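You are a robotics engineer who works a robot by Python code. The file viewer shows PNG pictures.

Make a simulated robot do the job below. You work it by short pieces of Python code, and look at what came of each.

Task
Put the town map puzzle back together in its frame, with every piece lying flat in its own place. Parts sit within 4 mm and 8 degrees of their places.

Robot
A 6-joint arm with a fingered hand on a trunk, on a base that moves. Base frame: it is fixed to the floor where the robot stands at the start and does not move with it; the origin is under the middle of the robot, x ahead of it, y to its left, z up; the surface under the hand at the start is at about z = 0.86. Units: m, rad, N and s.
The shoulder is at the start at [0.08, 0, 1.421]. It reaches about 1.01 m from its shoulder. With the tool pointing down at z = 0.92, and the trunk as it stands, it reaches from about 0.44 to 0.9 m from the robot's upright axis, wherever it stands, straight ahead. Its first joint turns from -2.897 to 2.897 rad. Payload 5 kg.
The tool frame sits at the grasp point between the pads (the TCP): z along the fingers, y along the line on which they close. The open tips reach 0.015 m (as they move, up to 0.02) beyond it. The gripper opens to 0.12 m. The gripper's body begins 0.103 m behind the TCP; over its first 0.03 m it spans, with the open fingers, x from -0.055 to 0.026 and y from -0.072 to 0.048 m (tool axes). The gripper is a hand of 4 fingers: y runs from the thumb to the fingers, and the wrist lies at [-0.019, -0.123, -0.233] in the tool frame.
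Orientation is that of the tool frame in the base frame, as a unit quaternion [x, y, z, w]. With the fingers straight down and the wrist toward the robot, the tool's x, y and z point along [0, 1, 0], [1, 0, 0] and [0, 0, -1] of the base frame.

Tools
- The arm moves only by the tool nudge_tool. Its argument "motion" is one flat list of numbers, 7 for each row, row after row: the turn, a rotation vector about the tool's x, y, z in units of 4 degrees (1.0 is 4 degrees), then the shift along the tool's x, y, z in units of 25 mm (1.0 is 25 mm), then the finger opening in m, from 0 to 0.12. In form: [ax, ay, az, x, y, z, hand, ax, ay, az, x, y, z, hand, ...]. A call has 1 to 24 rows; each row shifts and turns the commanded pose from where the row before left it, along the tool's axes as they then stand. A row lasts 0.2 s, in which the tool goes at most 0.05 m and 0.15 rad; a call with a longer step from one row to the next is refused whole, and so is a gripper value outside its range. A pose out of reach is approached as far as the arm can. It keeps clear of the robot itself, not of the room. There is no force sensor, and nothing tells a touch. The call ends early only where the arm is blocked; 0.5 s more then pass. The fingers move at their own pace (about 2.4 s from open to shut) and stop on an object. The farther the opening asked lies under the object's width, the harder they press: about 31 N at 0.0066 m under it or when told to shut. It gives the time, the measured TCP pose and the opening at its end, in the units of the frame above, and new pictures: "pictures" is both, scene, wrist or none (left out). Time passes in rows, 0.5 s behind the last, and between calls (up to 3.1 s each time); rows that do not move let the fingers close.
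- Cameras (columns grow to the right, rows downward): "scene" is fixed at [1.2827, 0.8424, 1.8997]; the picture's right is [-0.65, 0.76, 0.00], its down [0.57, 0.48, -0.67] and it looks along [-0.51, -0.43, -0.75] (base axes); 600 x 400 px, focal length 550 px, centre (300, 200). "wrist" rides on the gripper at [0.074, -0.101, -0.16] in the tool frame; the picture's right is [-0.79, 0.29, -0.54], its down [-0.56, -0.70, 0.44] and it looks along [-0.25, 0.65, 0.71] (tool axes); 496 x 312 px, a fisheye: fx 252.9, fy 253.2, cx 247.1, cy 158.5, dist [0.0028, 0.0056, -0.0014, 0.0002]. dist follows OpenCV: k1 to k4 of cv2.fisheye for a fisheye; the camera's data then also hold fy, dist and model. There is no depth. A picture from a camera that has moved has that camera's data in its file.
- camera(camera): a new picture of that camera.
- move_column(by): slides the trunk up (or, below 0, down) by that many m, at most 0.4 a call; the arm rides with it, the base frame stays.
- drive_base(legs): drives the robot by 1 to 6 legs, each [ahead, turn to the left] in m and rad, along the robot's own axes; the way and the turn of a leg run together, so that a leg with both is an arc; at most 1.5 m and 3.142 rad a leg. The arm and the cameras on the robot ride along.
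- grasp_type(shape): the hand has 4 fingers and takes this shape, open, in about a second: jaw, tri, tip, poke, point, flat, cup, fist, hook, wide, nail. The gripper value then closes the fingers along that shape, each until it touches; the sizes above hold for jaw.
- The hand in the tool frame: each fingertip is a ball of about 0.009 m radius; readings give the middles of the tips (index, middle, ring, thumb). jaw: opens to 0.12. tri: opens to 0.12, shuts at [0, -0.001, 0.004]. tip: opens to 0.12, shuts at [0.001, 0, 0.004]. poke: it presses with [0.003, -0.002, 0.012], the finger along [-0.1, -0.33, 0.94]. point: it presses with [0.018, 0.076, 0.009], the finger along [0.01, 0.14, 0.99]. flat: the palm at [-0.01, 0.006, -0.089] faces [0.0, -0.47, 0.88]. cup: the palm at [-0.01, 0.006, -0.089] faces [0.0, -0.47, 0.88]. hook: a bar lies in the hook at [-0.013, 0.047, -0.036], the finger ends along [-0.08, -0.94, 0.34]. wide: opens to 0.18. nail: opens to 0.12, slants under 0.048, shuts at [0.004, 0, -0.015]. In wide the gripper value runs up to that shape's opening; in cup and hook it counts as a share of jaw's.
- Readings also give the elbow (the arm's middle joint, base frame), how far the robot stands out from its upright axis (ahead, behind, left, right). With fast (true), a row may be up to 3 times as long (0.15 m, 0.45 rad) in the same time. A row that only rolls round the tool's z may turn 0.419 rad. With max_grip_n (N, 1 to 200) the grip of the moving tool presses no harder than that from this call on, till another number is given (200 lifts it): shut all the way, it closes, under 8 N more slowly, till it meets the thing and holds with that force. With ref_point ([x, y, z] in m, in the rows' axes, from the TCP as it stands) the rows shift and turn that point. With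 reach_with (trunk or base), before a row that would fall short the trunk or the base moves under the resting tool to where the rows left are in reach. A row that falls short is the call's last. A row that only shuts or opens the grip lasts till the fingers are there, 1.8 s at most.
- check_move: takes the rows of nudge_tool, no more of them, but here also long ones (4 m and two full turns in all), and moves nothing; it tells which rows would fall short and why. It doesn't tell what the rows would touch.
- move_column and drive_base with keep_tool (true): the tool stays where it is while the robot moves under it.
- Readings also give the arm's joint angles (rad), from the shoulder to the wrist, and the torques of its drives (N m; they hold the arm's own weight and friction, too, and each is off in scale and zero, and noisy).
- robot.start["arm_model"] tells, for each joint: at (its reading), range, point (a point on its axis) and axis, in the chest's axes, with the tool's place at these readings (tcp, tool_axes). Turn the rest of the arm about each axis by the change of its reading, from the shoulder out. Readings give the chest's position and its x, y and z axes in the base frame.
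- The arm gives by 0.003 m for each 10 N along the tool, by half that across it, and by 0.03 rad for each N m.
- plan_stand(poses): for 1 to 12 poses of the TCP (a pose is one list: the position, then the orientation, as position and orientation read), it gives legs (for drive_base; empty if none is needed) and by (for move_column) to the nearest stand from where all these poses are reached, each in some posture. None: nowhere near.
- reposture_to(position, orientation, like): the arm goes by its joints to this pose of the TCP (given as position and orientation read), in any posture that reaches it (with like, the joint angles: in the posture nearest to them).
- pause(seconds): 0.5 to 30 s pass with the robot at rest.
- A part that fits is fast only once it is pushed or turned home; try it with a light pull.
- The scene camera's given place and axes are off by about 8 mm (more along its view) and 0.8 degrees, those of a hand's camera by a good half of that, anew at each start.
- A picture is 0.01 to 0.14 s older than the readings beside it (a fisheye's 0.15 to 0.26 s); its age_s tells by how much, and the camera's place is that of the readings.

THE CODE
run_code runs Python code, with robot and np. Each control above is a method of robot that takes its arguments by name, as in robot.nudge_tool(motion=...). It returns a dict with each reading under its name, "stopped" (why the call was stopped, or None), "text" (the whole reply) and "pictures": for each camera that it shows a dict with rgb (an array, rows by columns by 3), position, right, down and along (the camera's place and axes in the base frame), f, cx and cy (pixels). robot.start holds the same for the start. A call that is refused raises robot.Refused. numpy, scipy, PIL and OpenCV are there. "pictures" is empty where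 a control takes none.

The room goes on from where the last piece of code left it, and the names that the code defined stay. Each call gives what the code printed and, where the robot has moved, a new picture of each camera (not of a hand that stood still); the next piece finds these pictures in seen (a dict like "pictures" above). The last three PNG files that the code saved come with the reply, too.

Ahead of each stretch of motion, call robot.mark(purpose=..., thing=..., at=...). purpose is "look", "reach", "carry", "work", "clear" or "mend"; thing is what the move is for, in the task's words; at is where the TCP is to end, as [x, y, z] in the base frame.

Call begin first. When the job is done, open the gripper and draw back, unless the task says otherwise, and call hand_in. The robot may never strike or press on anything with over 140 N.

Request:
begin()

```text
The code runs in /workdir/runs/start0.
t: 0.0
position: [0.6463, 0.3041, 1.0848]
orientation: [0.707, 0.707, 0.0, 0.0]
opening: 0.1197
shape: jaw
fingertips: [[0.008, 0.068, 0.0041], [-0.0148, 0.0703, 0.0049], [-0.0363, 0.0696, 0.0001], [-0.0002, -0.0691, 0.0025]]
joint angles: [-0.571, 0.593, 0.0, 1.765, -0.339, -1.778, 0.401]
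joint torques: [-0.26, 19.86, -1.16, 11.55, -0.35, 0.97, 0.22]
elbow: [0.2986, 0.1398, 1.1041]
trunk travel left (down, up): [-0.7, 0.14]
robot x, y, heading: [0.0008, 0.0006, -0.003]
stands out: [0.738, 0.296, 0.395, 0.338]
chest position: [0.0013, -0.0003, 1.4204]
chest axes: [[1.0, 0.0, -0.0001], [0.0, 1.0, -0.0001], [0.0001, 0.0001, 1.0]]
at 0 s; pictures: scene, wrist
```

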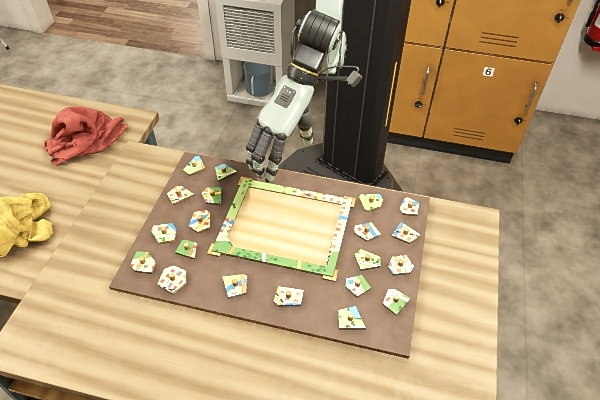

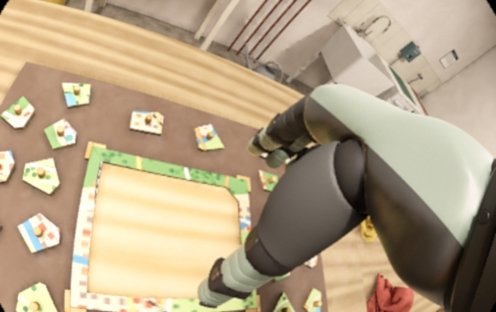

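```python
import cv2, numpy as np, json
from PIL import Image
s=robot.start
for k,v in s.items():
    if k!='pictures': print(k, v)
for c,p in s['pictures'].items():
    print(c,{k:(v if k!='rgb' else v.shape) for k,v in p.items()})
im=s['pictures']['scene']['rgb']
Image.fromarray(im[130:370,95:445]).resize((1400,960),Image.LANCZOS).save('a.png')
im=s['pictures']['wrist']['rgb']
Image.fromarray(im).resize((1488,936),Image.LANCZOS).save('b.png')
print([x for x in dir(robot) if not x.startswith('_')])
```

```text
stopped None
text t: 0.0
position: [0.6463, 0.3041, 1.0848]
orientation: [0.707, 0.707, 0.0, 0.0]
opening: 0.1197
shape: jaw
fingertips: [[0.008, 0.068, 0.0041], [-0.0148, 0.0703, 0.0049], [-0.0363, 0.0696, 0.0001], [-0.0002, -0.0691, 0.0025]]
joint angles: [-0.571, 0.593, 0.0, 1.765, -0.339, -1.778, 0.401]
joint torques: [-0.26, 19.86, -1.16, 11.55, -0.35, 0.97, 0.22]
elbow: [0.2986, 0.1398, 1.1041]
trunk travel left (down, up): [-0.7, 0.14]
robot x, y, heading: [0.0008, 0.0006, -0.003]
stands out: [0.738, 0.296, 0.395, 0.338]
chest position: [0.0013, -0.0003, 1.4204]
chest axes: [[1.0, 0.0, -0.0001], [0.0, 1.0, -0.0001], [0.0001, 0.0001, 1.0]]
t 0.0
position [0.6463, 0.3041, 1.0848]
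orientation [0.707, 0.707, 0.0, 0.0]
opening 0.1197
shape jaw
fingertips [[0.008, 0.068, 0.0041], [-0.0148, 0.0703, 0.0049], [-0.0363, 0.0696, 0.0001], [-0.0002, -0.0691, 0.0025]]
joint angles [-0.571, 0.593, 0.0, 1.765, -0.339, -1.778, 0.401]
joint torques [-0.26, 19.86, -1.16, 11.55, -0.35, 0.97, 0.22]
elbow [0.2986, 0.1398, 1.1041]
trunk travel left (down, up) [-0.7, 0.14]
robot x, y, heading [0.0008, 0.0006, -0.003]
stands out [0.738, 0.296, 0.395, 0.338]
chest position [0.0013, -0.0003, 1.4204]
chest axes [[1.0, 0.0, -0.0001], [0.0, 1.0, -0.0001], [0.0001, 0.0001, 1.0]]
arm_model {'at': [-0.57072, 0.59271, 0.0, 1.76383, -0.33842, -1.77919, 0.40108], 'range': [[-2.86234, 2.86234], [-1.15192, 2.16421], [0.0, 0.0], [0.03491, 2.56563], [-2.86234, 2.86234], [-2.00713, 2.00713], [-3.00197, 3.00197]], 'point': [[0.0799, -0.0002, 0.1051], [0.0799, -0.0002, 0.0001], [0.1373, 0.0367, -0.1012], [0.2983, 0.1401, -0.3159], [0.386, 0.1964, -0.2664], [0.5235, 0.2847, -0.1029], [0.5656, 0.2847, -0.1588]], 'axis': [[0.0001, 0.0001, -1.0], [0.5403, -0.8415, 0.0], [0.0, 0.0, 0.0], [0.5403, -0.8415, 0.0], [0.5948, 0.3819, 0.7074], [0.3121, -0.9206, 0.2346], [0.6018, 0.0005, -0.7986]], 'slides': [False, False, False, False, False, False, False], 'tcp': [0.6464, 0.3043, -0.3358], 'tool_axes': [[-0.0003, 1.0, 0.0004], [1.0, 0.0003, 0.0], [0.0, 0.0004, -1.0]]}
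scene {'position': array([1.2827, 0.8424, 1.8997]), 'right': array([-0.6487,  0.761 ,  0.    ]), 'down': array([ 0.5672,  0.4835, -0.6667]), 'along': array([-0.5074, -0.4325, -0.7454]), 'f': 549.5, 'cx': 300.0, 'cy': 200.0, 'age_s': 0.038, 'rgb': (400, 600, 3)}
wrist {'position': array([0.5464, 0.378 , 1.2449]), 'right': array([ 0.2901, -0.7894,  0.541 ]), 'down': array([-0.7001, -0.5605, -0.4426]), 'along': array([ 0.6526, -0.2503, -0.7151]), 'f': 252.9, 'cx': 247.1, 'cy': 158.5, 'fy': 253.2, 'dist': array([ 0.0028,  0.0056, -0.0014,  0.0002]), 'model': 'fisheye', 'age_s': 0.178, 'rgb': (312, 496, 3)}
['Refused', 'start']
at 0 s; pictures: a.png, b.png
```

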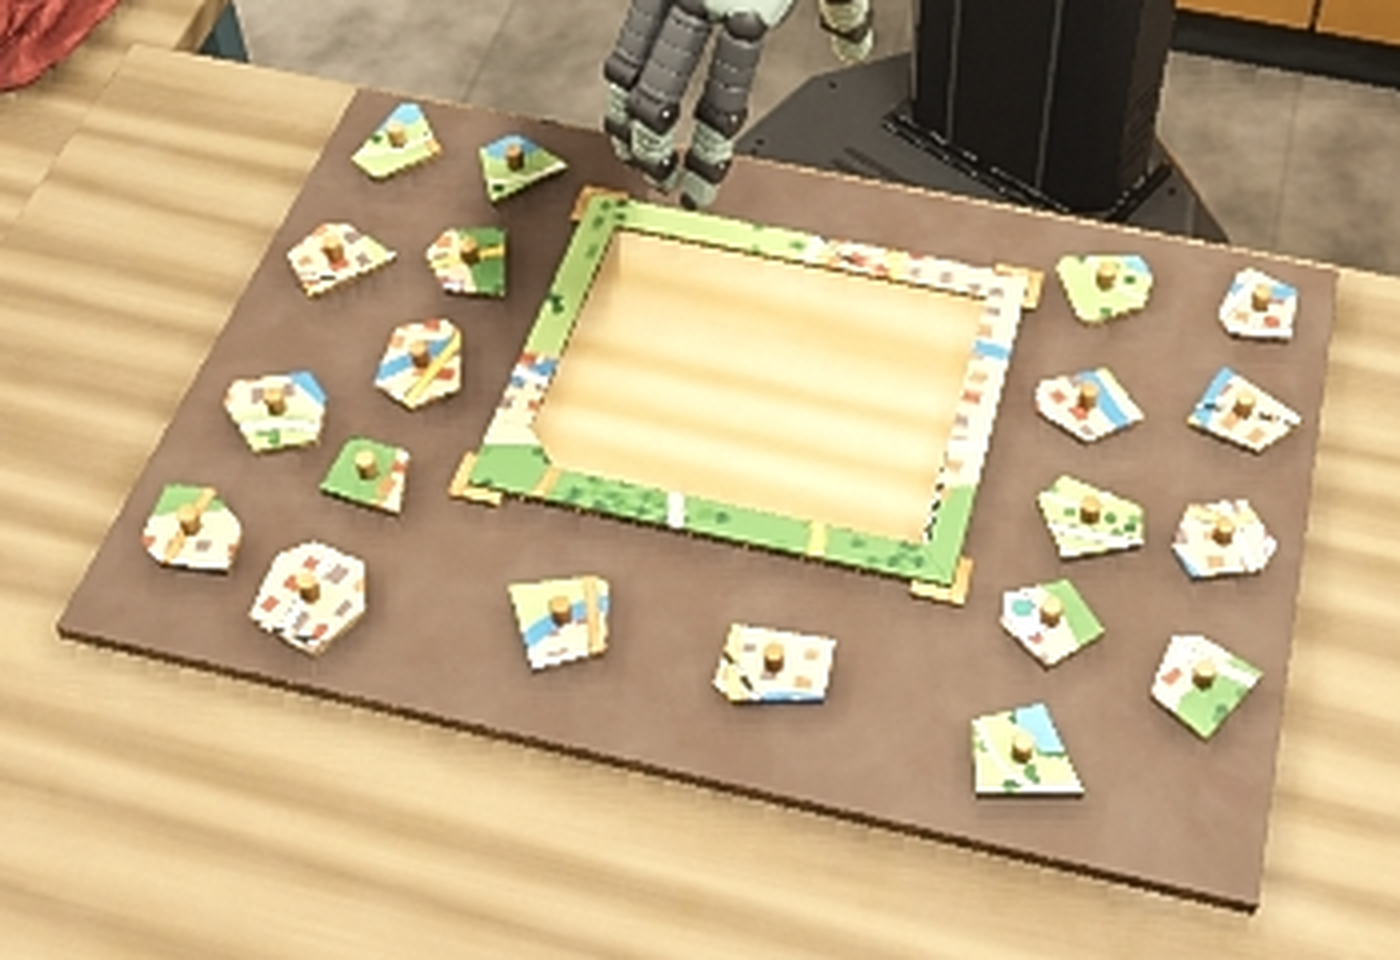

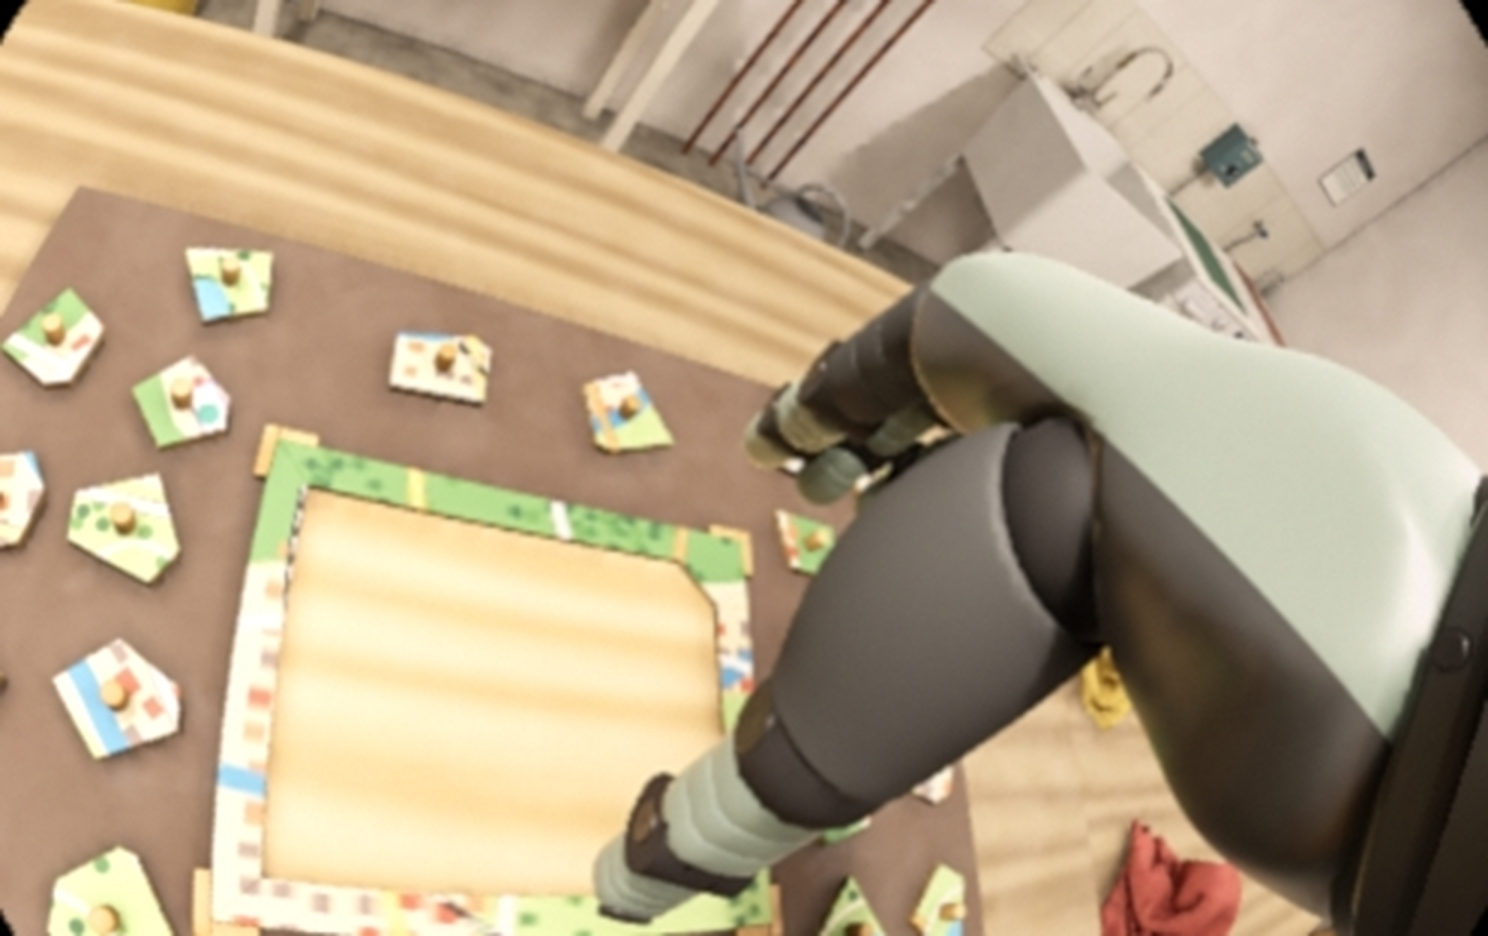

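```python
from scipy.spatial.transform import Rotation as Rot
def camR(p): return np.array([p['right'],p['down'],p['along']],float)
def project(p,P):
    P=np.asarray(P,float); X=(P-p['position'])@camR(p).T
    if p.get('model')=='fisheye':
        r=np.hypot(X[...,0],X[...,1]); th=np.arctan2(r,X[...,2]); k=p['dist']
        td=th*(1+k[0]*th**2+k[1]*th**4+k[2]*th**6+k[3]*th**8)
        s=td/np.maximum(r,1e-12)
        return np.stack([p['f']*X[...,0]*s+p['cx'],p['fy']*X[...,1]*s+p['cy']],-1)
    return np.stack([p['f']*X[...,0]/X[...,2]+p['cx'],p['f']*X[...,1]/X[...,2]+p['cy']],-1)
def ray(p,uv):
    uv=np.asarray(uv,float)
    if p.get('model')=='fisheye':
        a=(uv[...,0]-p['cx'])/p['f']; b=(uv[...,1]-p['cy'])/p['fy']; td=np.hypot(a,b); k=p['dist']; th=td.copy()
        for _ in range(10): th=td/(1+k[0]*th**2+k[1]*th**4+k[2]*th**6+k[3]*th**8)
        s=np.sin(th)/np.maximum(td,1e-12); d=np.stack([a*s,b*s,np.cos(th)],-1)
    else:
        d=np.stack([(uv[...,0]-p['cx'])/p['f'],(uv[...,1]-p['cy'])/p['f'],np.ones(uv.shape[:-1])],-1)
    d=d@camR(p); return d/np.linalg.norm(d,axis=-1,keepdims=True)
def backz(p,uv,z):
    d=ray(p,uv); t=(z-p['position'][2])/d[...,2]; return p['position']+d*t[...,None]
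# top view: image up = +x, image left = +y
def rect(p,z,x0,x1,y0,y1,res,img=None,interp=cv2.INTER_CUBIC):
    xs=x1-(np.arange(int(round((x1-x0)/res)))+.5)*res; ys=y1-(np.arange(int(round((y1-y0)/res)))+.5)*res
    X,Y=np.meshgrid(xs,ys,indexing='ij'); P=np.stack([X,Y,np.full_like(X,z)],-1)
    uv=project(p,P).astype(np.float32)
    return cv2.remap(p['rgb'] if img is None else img,uv[...,0],uv[...,1],interp)
def avgcam(c,n=8):
    ims=[]
    for i in range(n):
        r=robot.camera(camera=c); p=r['pictures'][c]; ims.append(p['rgb'].astype(np.float32))
    p=dict(p); p['avg']=np.mean(ims,0); p['rgb']=np.clip(p['avg']+.5,0,255).astype(np.uint8); 
    print(c,'noise',np.std(ims,0).mean(), 't',r.get('t'))
    return p
S0=avgcam('scene',8); W0=avgcam('wrist',8)
a=rect(S0,0.87,0.35,1.05,-0.1,0.8,0.0007); Image.fromarray(a).save('a.png')
b=rect(W0,0.87,0.35,1.05,-0.1,0.8,0.0007); Image.fromarray(b).save('b.png')
```

```text
scene noise 0.6896108 t None
wrist noise 6.0757565 t None
at 0 s; pictures: a.png, b.png
```

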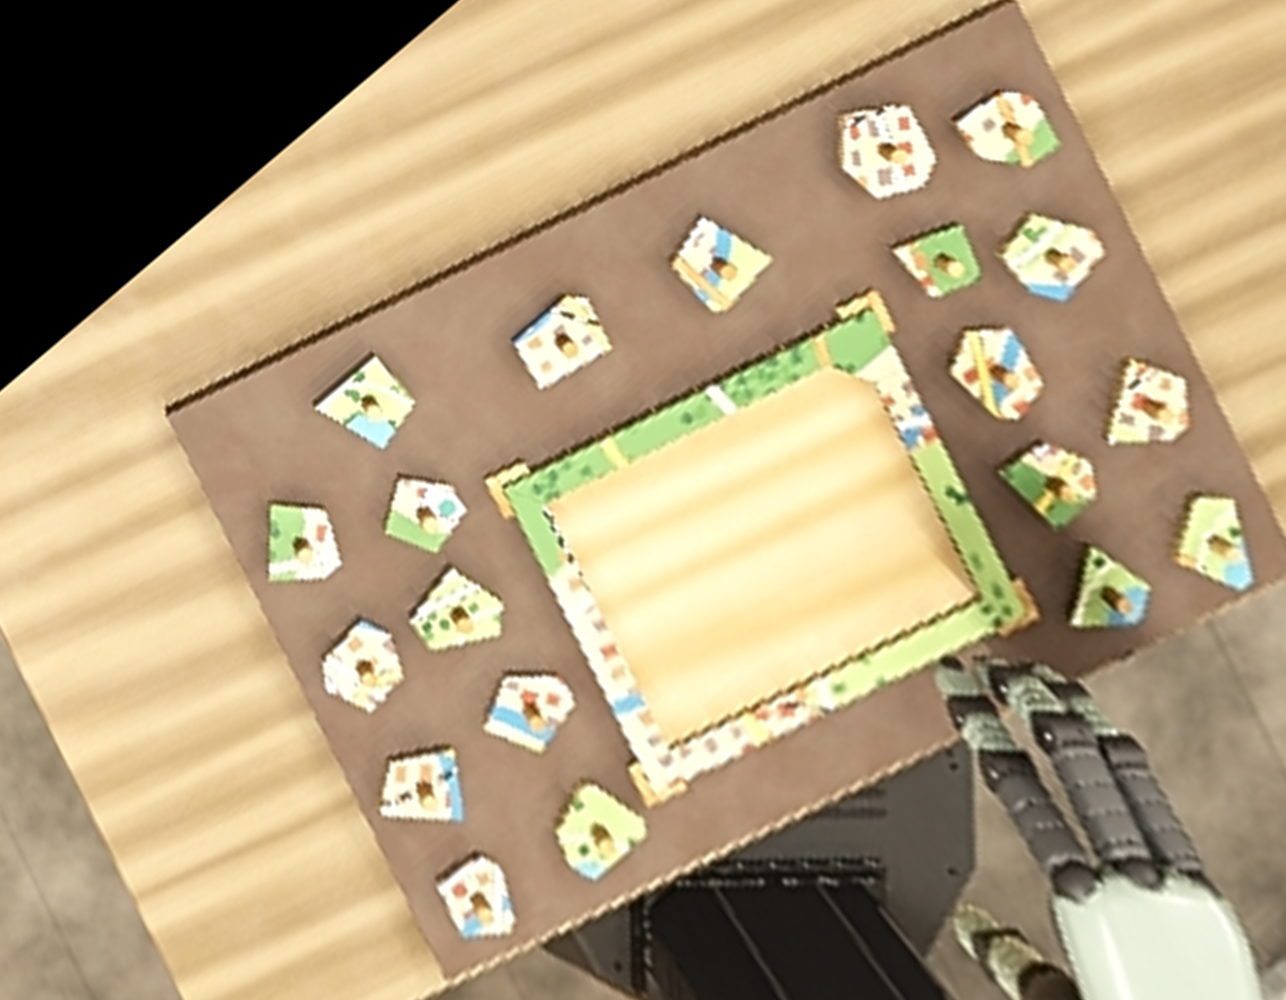

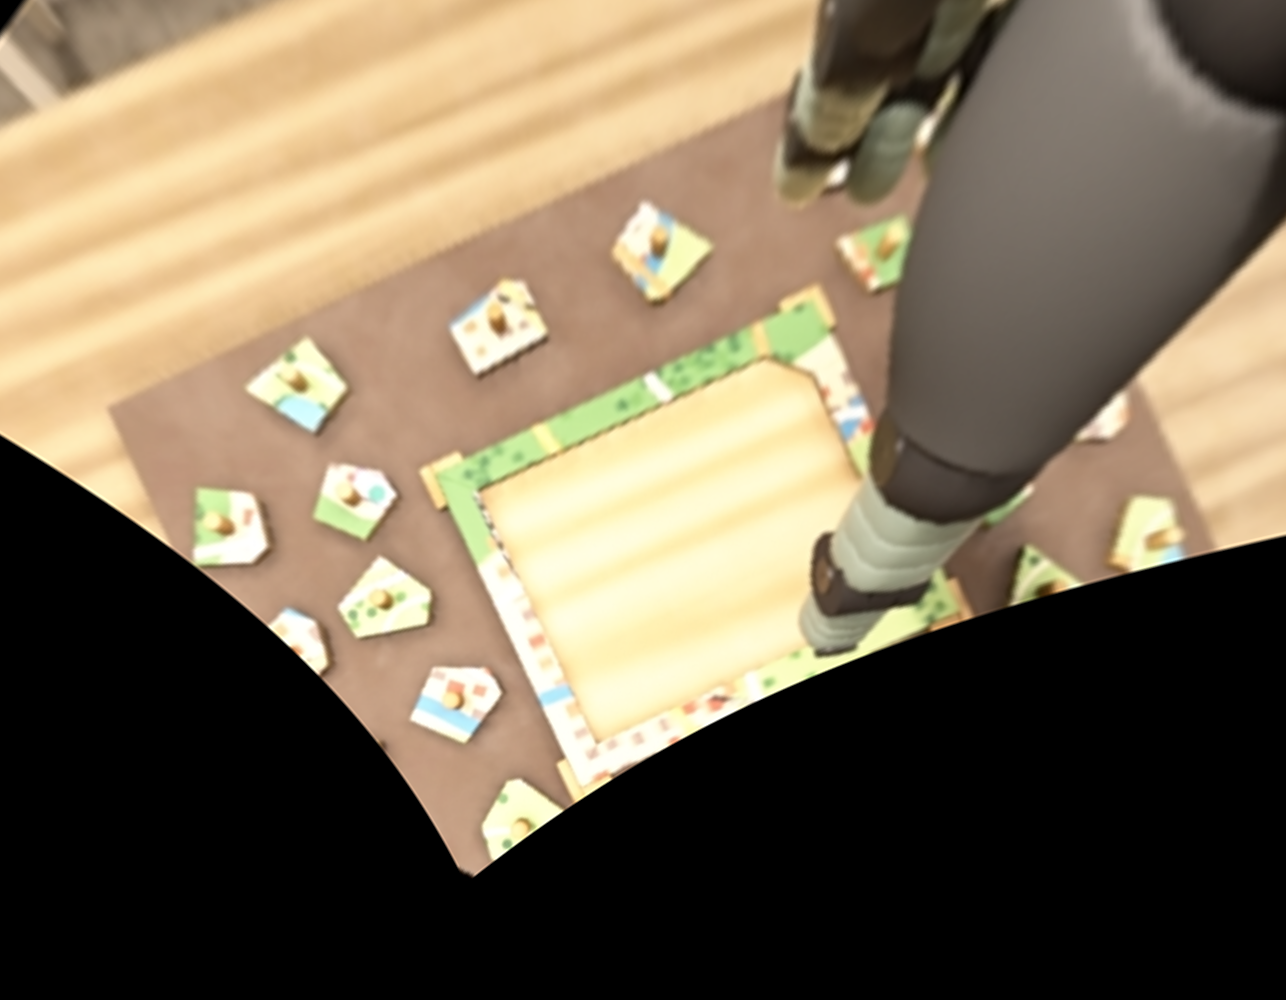

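```python
ims=[robot.camera(camera='wrist')['pictures']['wrist'] for i in range(6)]
for p in ims: print(p['rgb'].mean((0,1)).round(1), p['position'], p['along'], p['age_s'])
print(robot.start['pictures']['wrist']['rgb'].mean((0,1)))
d=ims[-1]['rgb'].astype(float)-ims[-2]['rgb']; print(d.std())
Image.fromarray(np.hstack([ims[0]['rgb'],ims[-1]['rgb'],np.clip(128+5*d,0,255).astype(np.uint8)])).save('c.png')
im=S0['rgb']
Image.fromarray(im[145:305,120:260]).resize((1260,1440),Image.BICUBIC).save('a.png')
Image.fromarray(im[185:340,320:430]).resize((990,1395),Image.BICUBIC).save('b.png')
```

```text
[189.3 171.5 142.1] [0.5464 0.378  1.2449] [ 0.6526 -0.2503 -0.7151] 0.178
[200.6 183.5 153.8] [0.5464 0.378  1.2449] [ 0.6526 -0.2503 -0.7151] 0.178
[187.1 169.1 140. ] [0.5464 0.378  1.2449] [ 0.6526 -0.2503 -0.7151] 0.178
[179.2 160.6 132.6] [0.5464 0.378  1.2449] [ 0.6526 -0.2503 -0.7151] 0.178
[185.9 167.7 138.8] [0.5464 0.378  1.2449] [ 0.6526 -0.2503 -0.7151] 0.178
[181.6 163.1 134.7] [0.5464 0.378  1.2449] [ 0.6526 -0.2503 -0.7151] 0.178
[181.55124328 163.04932408 134.71004575]
2.128464913945326
at 0 s; pictures: c.png, a.png, b.png
```

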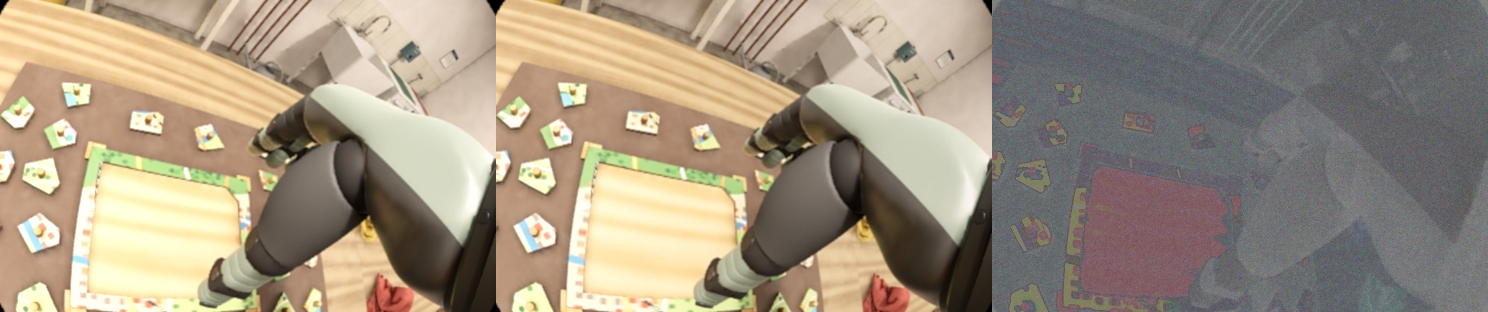

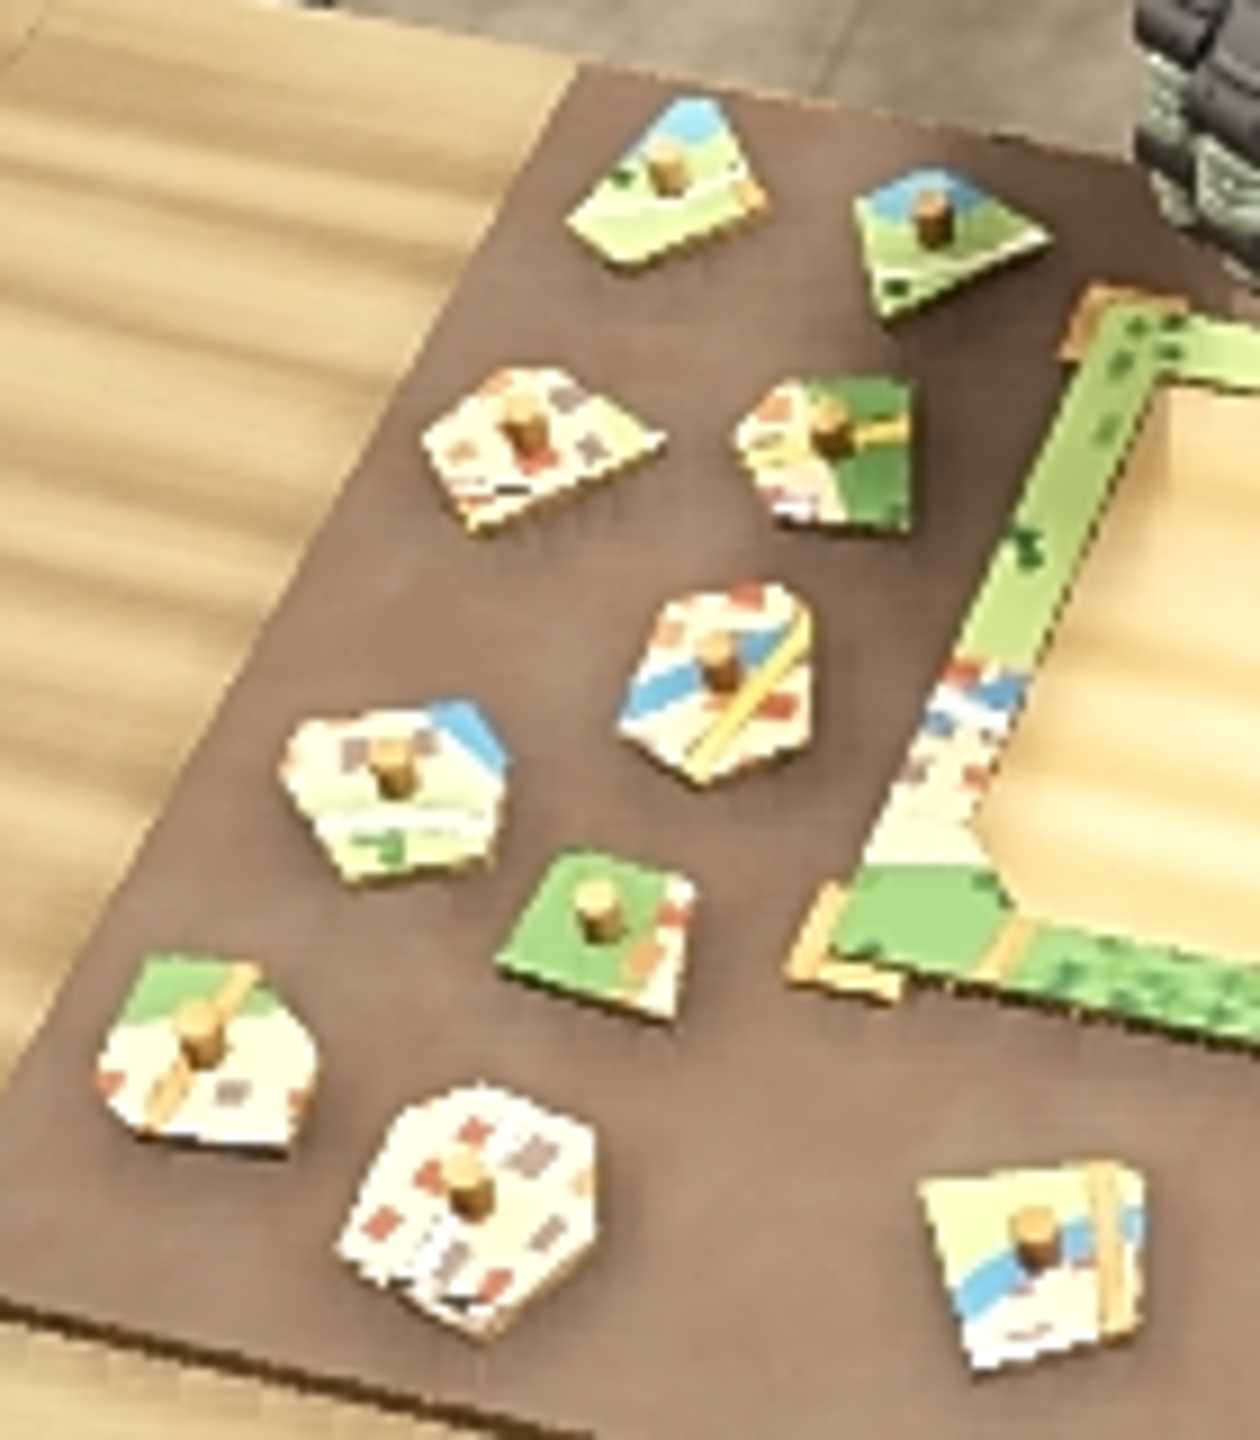

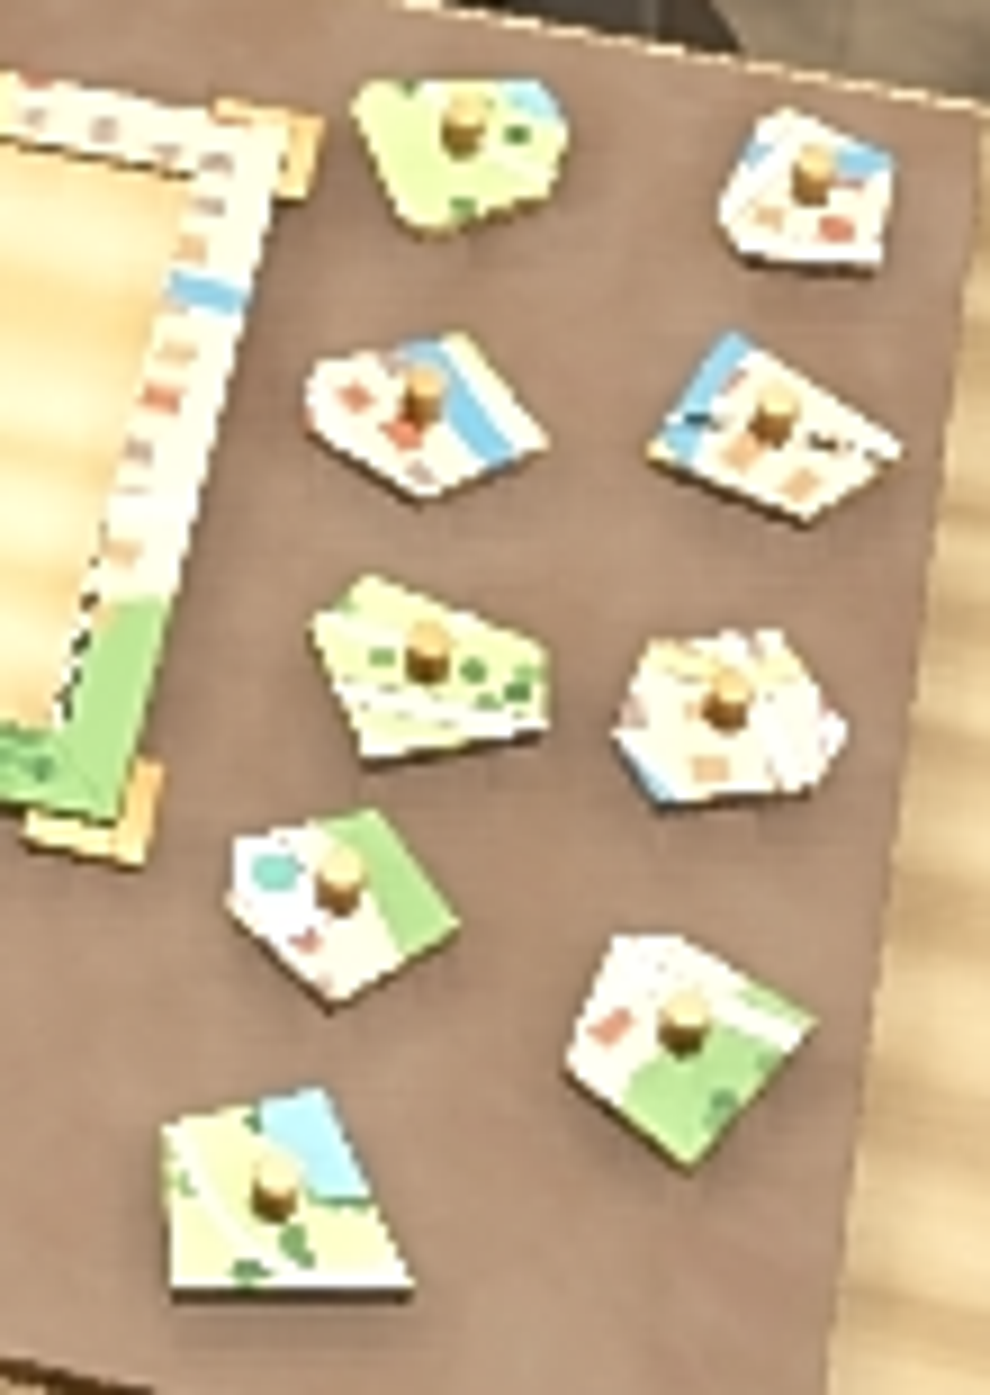

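```python
from scipy import ndimage as ndi
from PIL import ImageDraw
kn_px=[(194,164),(223,168),(178,192),(212,193),(200,218),(163,230),(186,246),(142,260),(172,277),(235,282),(288,294),(350,317),(396,299),(358,283),(367,258),(401,262),(367,229),(406,231),(371,199),(410,204)]
def piecemask(img):
    f=img.astype(np.float32); R,G,B=f[...,0],f[...,1],f[...,2]
    return ((G>R-5)&(G>70))|(G>172)|((R-G>65)&(R>190))
res=0.00025
tiles=[];C0=[]
for i,uv in enumerate(kn_px):
    c=backz(S0,np.array(uv)+[0,1.5],0.87); C0.append(c)
    t=rect(S0,0.87,c[0]-.045,c[0]+.045,c[1]-.045,c[1]+.045,0.0003)
    t=t.copy(); cv2.putText(t,str(i),(5,25),0,0.9,(255,255,255),2); tiles.append(t)
Image.fromarray(np.vstack([np.hstack(tiles[r*5:r*5+5]) for r in range(4)])).save('a.png')
```

```text
at 0 s; pictures: a.png
```

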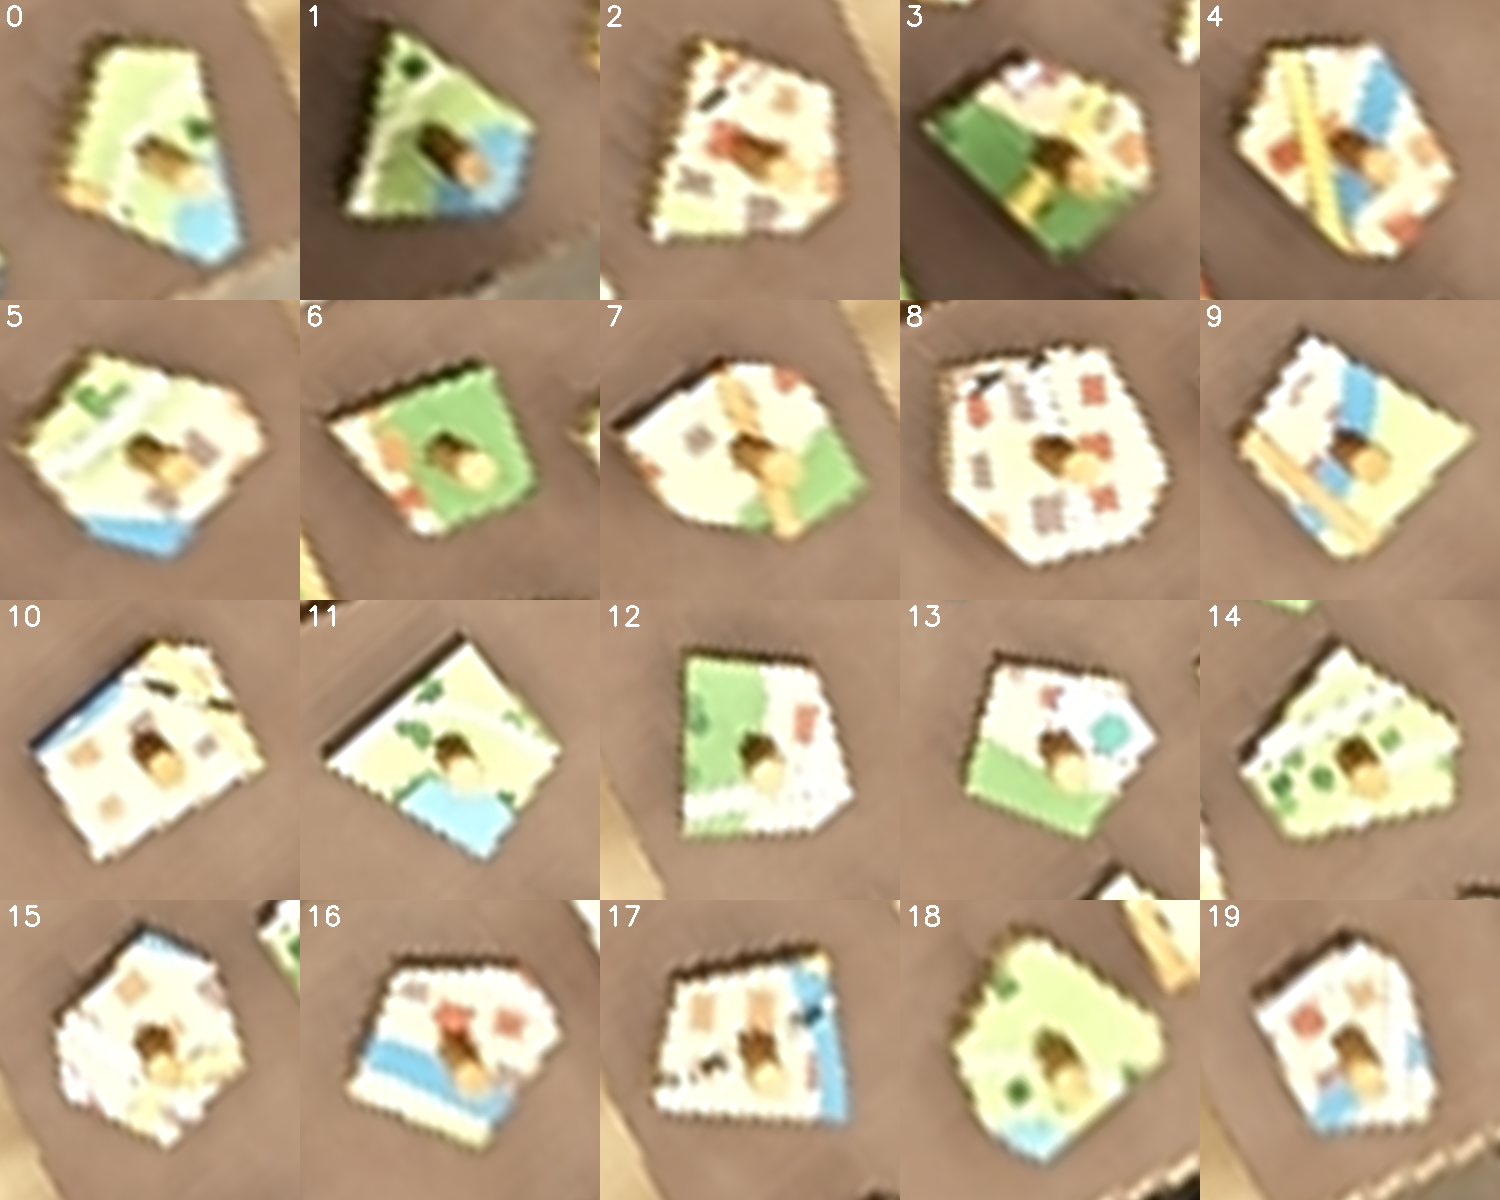

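```python
TV={0:[(97,47),(195,48),(243,245),(212,268),(58,197)],
1:[(397,32),(536,124),(507,208),(347,214)],
2:[(700,42),(830,88),(845,195),(803,232),(652,240)],
3:[(1022,58),(1135,100),(1158,182),(1060,260),(922,125)],
4:[(1275,50),(1378,45),(1455,178),(1392,255),(1345,253),(1238,145)],
5:[(92,352),(240,398),(267,443),(175,560),(95,535),(20,445)],
6:[(330,425),(492,368),(540,490),(425,537)],
7:[(620,432),(722,365),(795,368),(870,485),(790,540),(668,515)],
8:[(950,372),(1103,347),(1170,478),(1142,540),(1032,567),(948,490)],
9:[(1310,335),(1475,432),(1345,562),(1238,445)],
10:[(35,752),(160,645),(205,648),(268,768),(98,860)],
11:[(325,765),(467,642),(562,750),(485,860)],
12:[(686,657),(812,665),(855,795),(815,832),(683,835)],
13:[(997,662),(1120,682),(1158,740),(1088,838),(965,792)],
14:[(1342,647),(1460,728),(1452,803),(1290,840),(1240,770)],
15:[(148,932),(215,962),(246,1065),(170,1145),(65,1100),(55,1025)],
16:[(398,968),(530,968),(563,1030),(488,1148),(348,1088)],
17:[(675,980),(828,952),(850,1122),(655,1112)],
18:[(1025,928),(1155,1010),(1166,1062),(1045,1163),(985,1125),(952,1045)],
19:[(1257,1010),(1355,942),(1397,962),(1438,1088),(1425,1125),(1320,1135)]}
P0={}
for i,v in TV.items():
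    v=np.array(v,float)-[(i%5)*300,(i//5)*300]; c=C0[i]
    xy=np.stack([c[0]+.045-(v[:,1]+.5)*.0003,c[1]+.045-(v[:,0]+.5)*.0003],1)
    P0[i]=xy[::-1].copy()
def area(p): return .5*np.sum(p[:,0]*np.roll(p[:,1],-1)-p[:,1]*np.roll(p[:,0],-1))
def centroid(p):
    q=np.roll(p,-1,0); w=p[:,0]*q[:,1]-p[:,1]*q[:,0]; return ((p+q)*w[:,None]).sum(0)/(3*w.sum())
def lens(p): return np.linalg.norm(np.roll(p,-1,0)-p,axis=1)
def angs(p):
    a=np.roll(p,-1,0)-p; b=np.roll(p,1,0)-p
    return np.degrees(np.arctan2(a[:,0]*b[:,1]-a[:,1]*b[:,0],(a*b).sum(1)))%360
for i,p in P0.items(): print(i, round(area(p)*1e6), (lens(p)*1e3).round(0), angs(p).round(0))
print(sum(area(p) for p in P0.values()))
a=rect(S0,0.87,0.47,0.87,0.05,0.48,0.0003); Image.fromarray(a).save('a.png')
ws=sorted([robot.camera(camera='wrist')['pictures']['wrist'] for i in range(16)],key=lambda p:p['rgb'].mean())
W0=dict(ws[0]); W0['rgb']=np.mean([w['rgb'] for w in ws[:4]],0).round().astype(np.uint8)
b=rect(W0,0.87,0.47,0.87,0.09,0.52,0.0003); Image.fromarray(b).save('b.png')
```

```text
0 2458 [51. 12. 61. 29. 46.] [100. 119. 113. 104. 104.]
1 1942 [48. 27. 50. 57.] [ 72. 111. 104.  72.]
2 2454 [45. 17. 32. 41. 61.] [ 73. 142. 123. 117.  84.]
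3 2421 [58. 38. 26. 36. 36.] [ 78.  97. 113. 126. 126.]
4 2681 [46. 14. 30. 46. 31. 31.] [114. 137. 127. 111. 117. 114.]
5 2803 [35. 25. 45. 16. 46. 35.] [102. 147. 111. 111. 138. 110.]
6 1793 [37. 39. 52. 44.] [108.  91.  92.  69.]
7 2582 [37. 29. 42. 22. 37. 29.] [132. 134.  92. 125. 144.  93.]
8 3243 [34. 34. 20. 44. 47. 35.] [132. 124. 128. 129. 108. 100.]
9 2441 [48. 55. 57. 39.] [104.  87.  75.  93.]
10 2533 [58. 41. 14. 49. 38.] [ 92.  91. 122. 136. 100.]
11 2337 [40. 43. 56. 56.] [ 94. 104.  90.  72.]
12 2308 [40. 16. 41. 38. 53.] [ 88. 139. 114. 112.  87.]
13 2028 [39. 36. 21. 37. 40.] [ 97. 105. 111. 132.  95.]
14 2346 [26. 50. 23. 43. 48.] [105. 113. 109. 118.  95.]
15 2394 [23. 34. 33. 32. 22. 39.] [127. 121. 110. 120. 131. 111.]
16 2345 [46. 42. 21. 40. 39.] [ 91.  99. 120. 118. 113.]
17 2365 [59. 51. 47. 40.] [ 84.  80.  87. 109.]
18 2671 [26. 21. 47. 16. 46. 41.] [126. 145. 108. 118. 134.  90.]
19 2065 [32. 12. 40. 14. 36. 42.] [111. 115. 143. 133. 120.  98.]
0.048211335000000036
at 0 s; pictures: a.png, b.png
```

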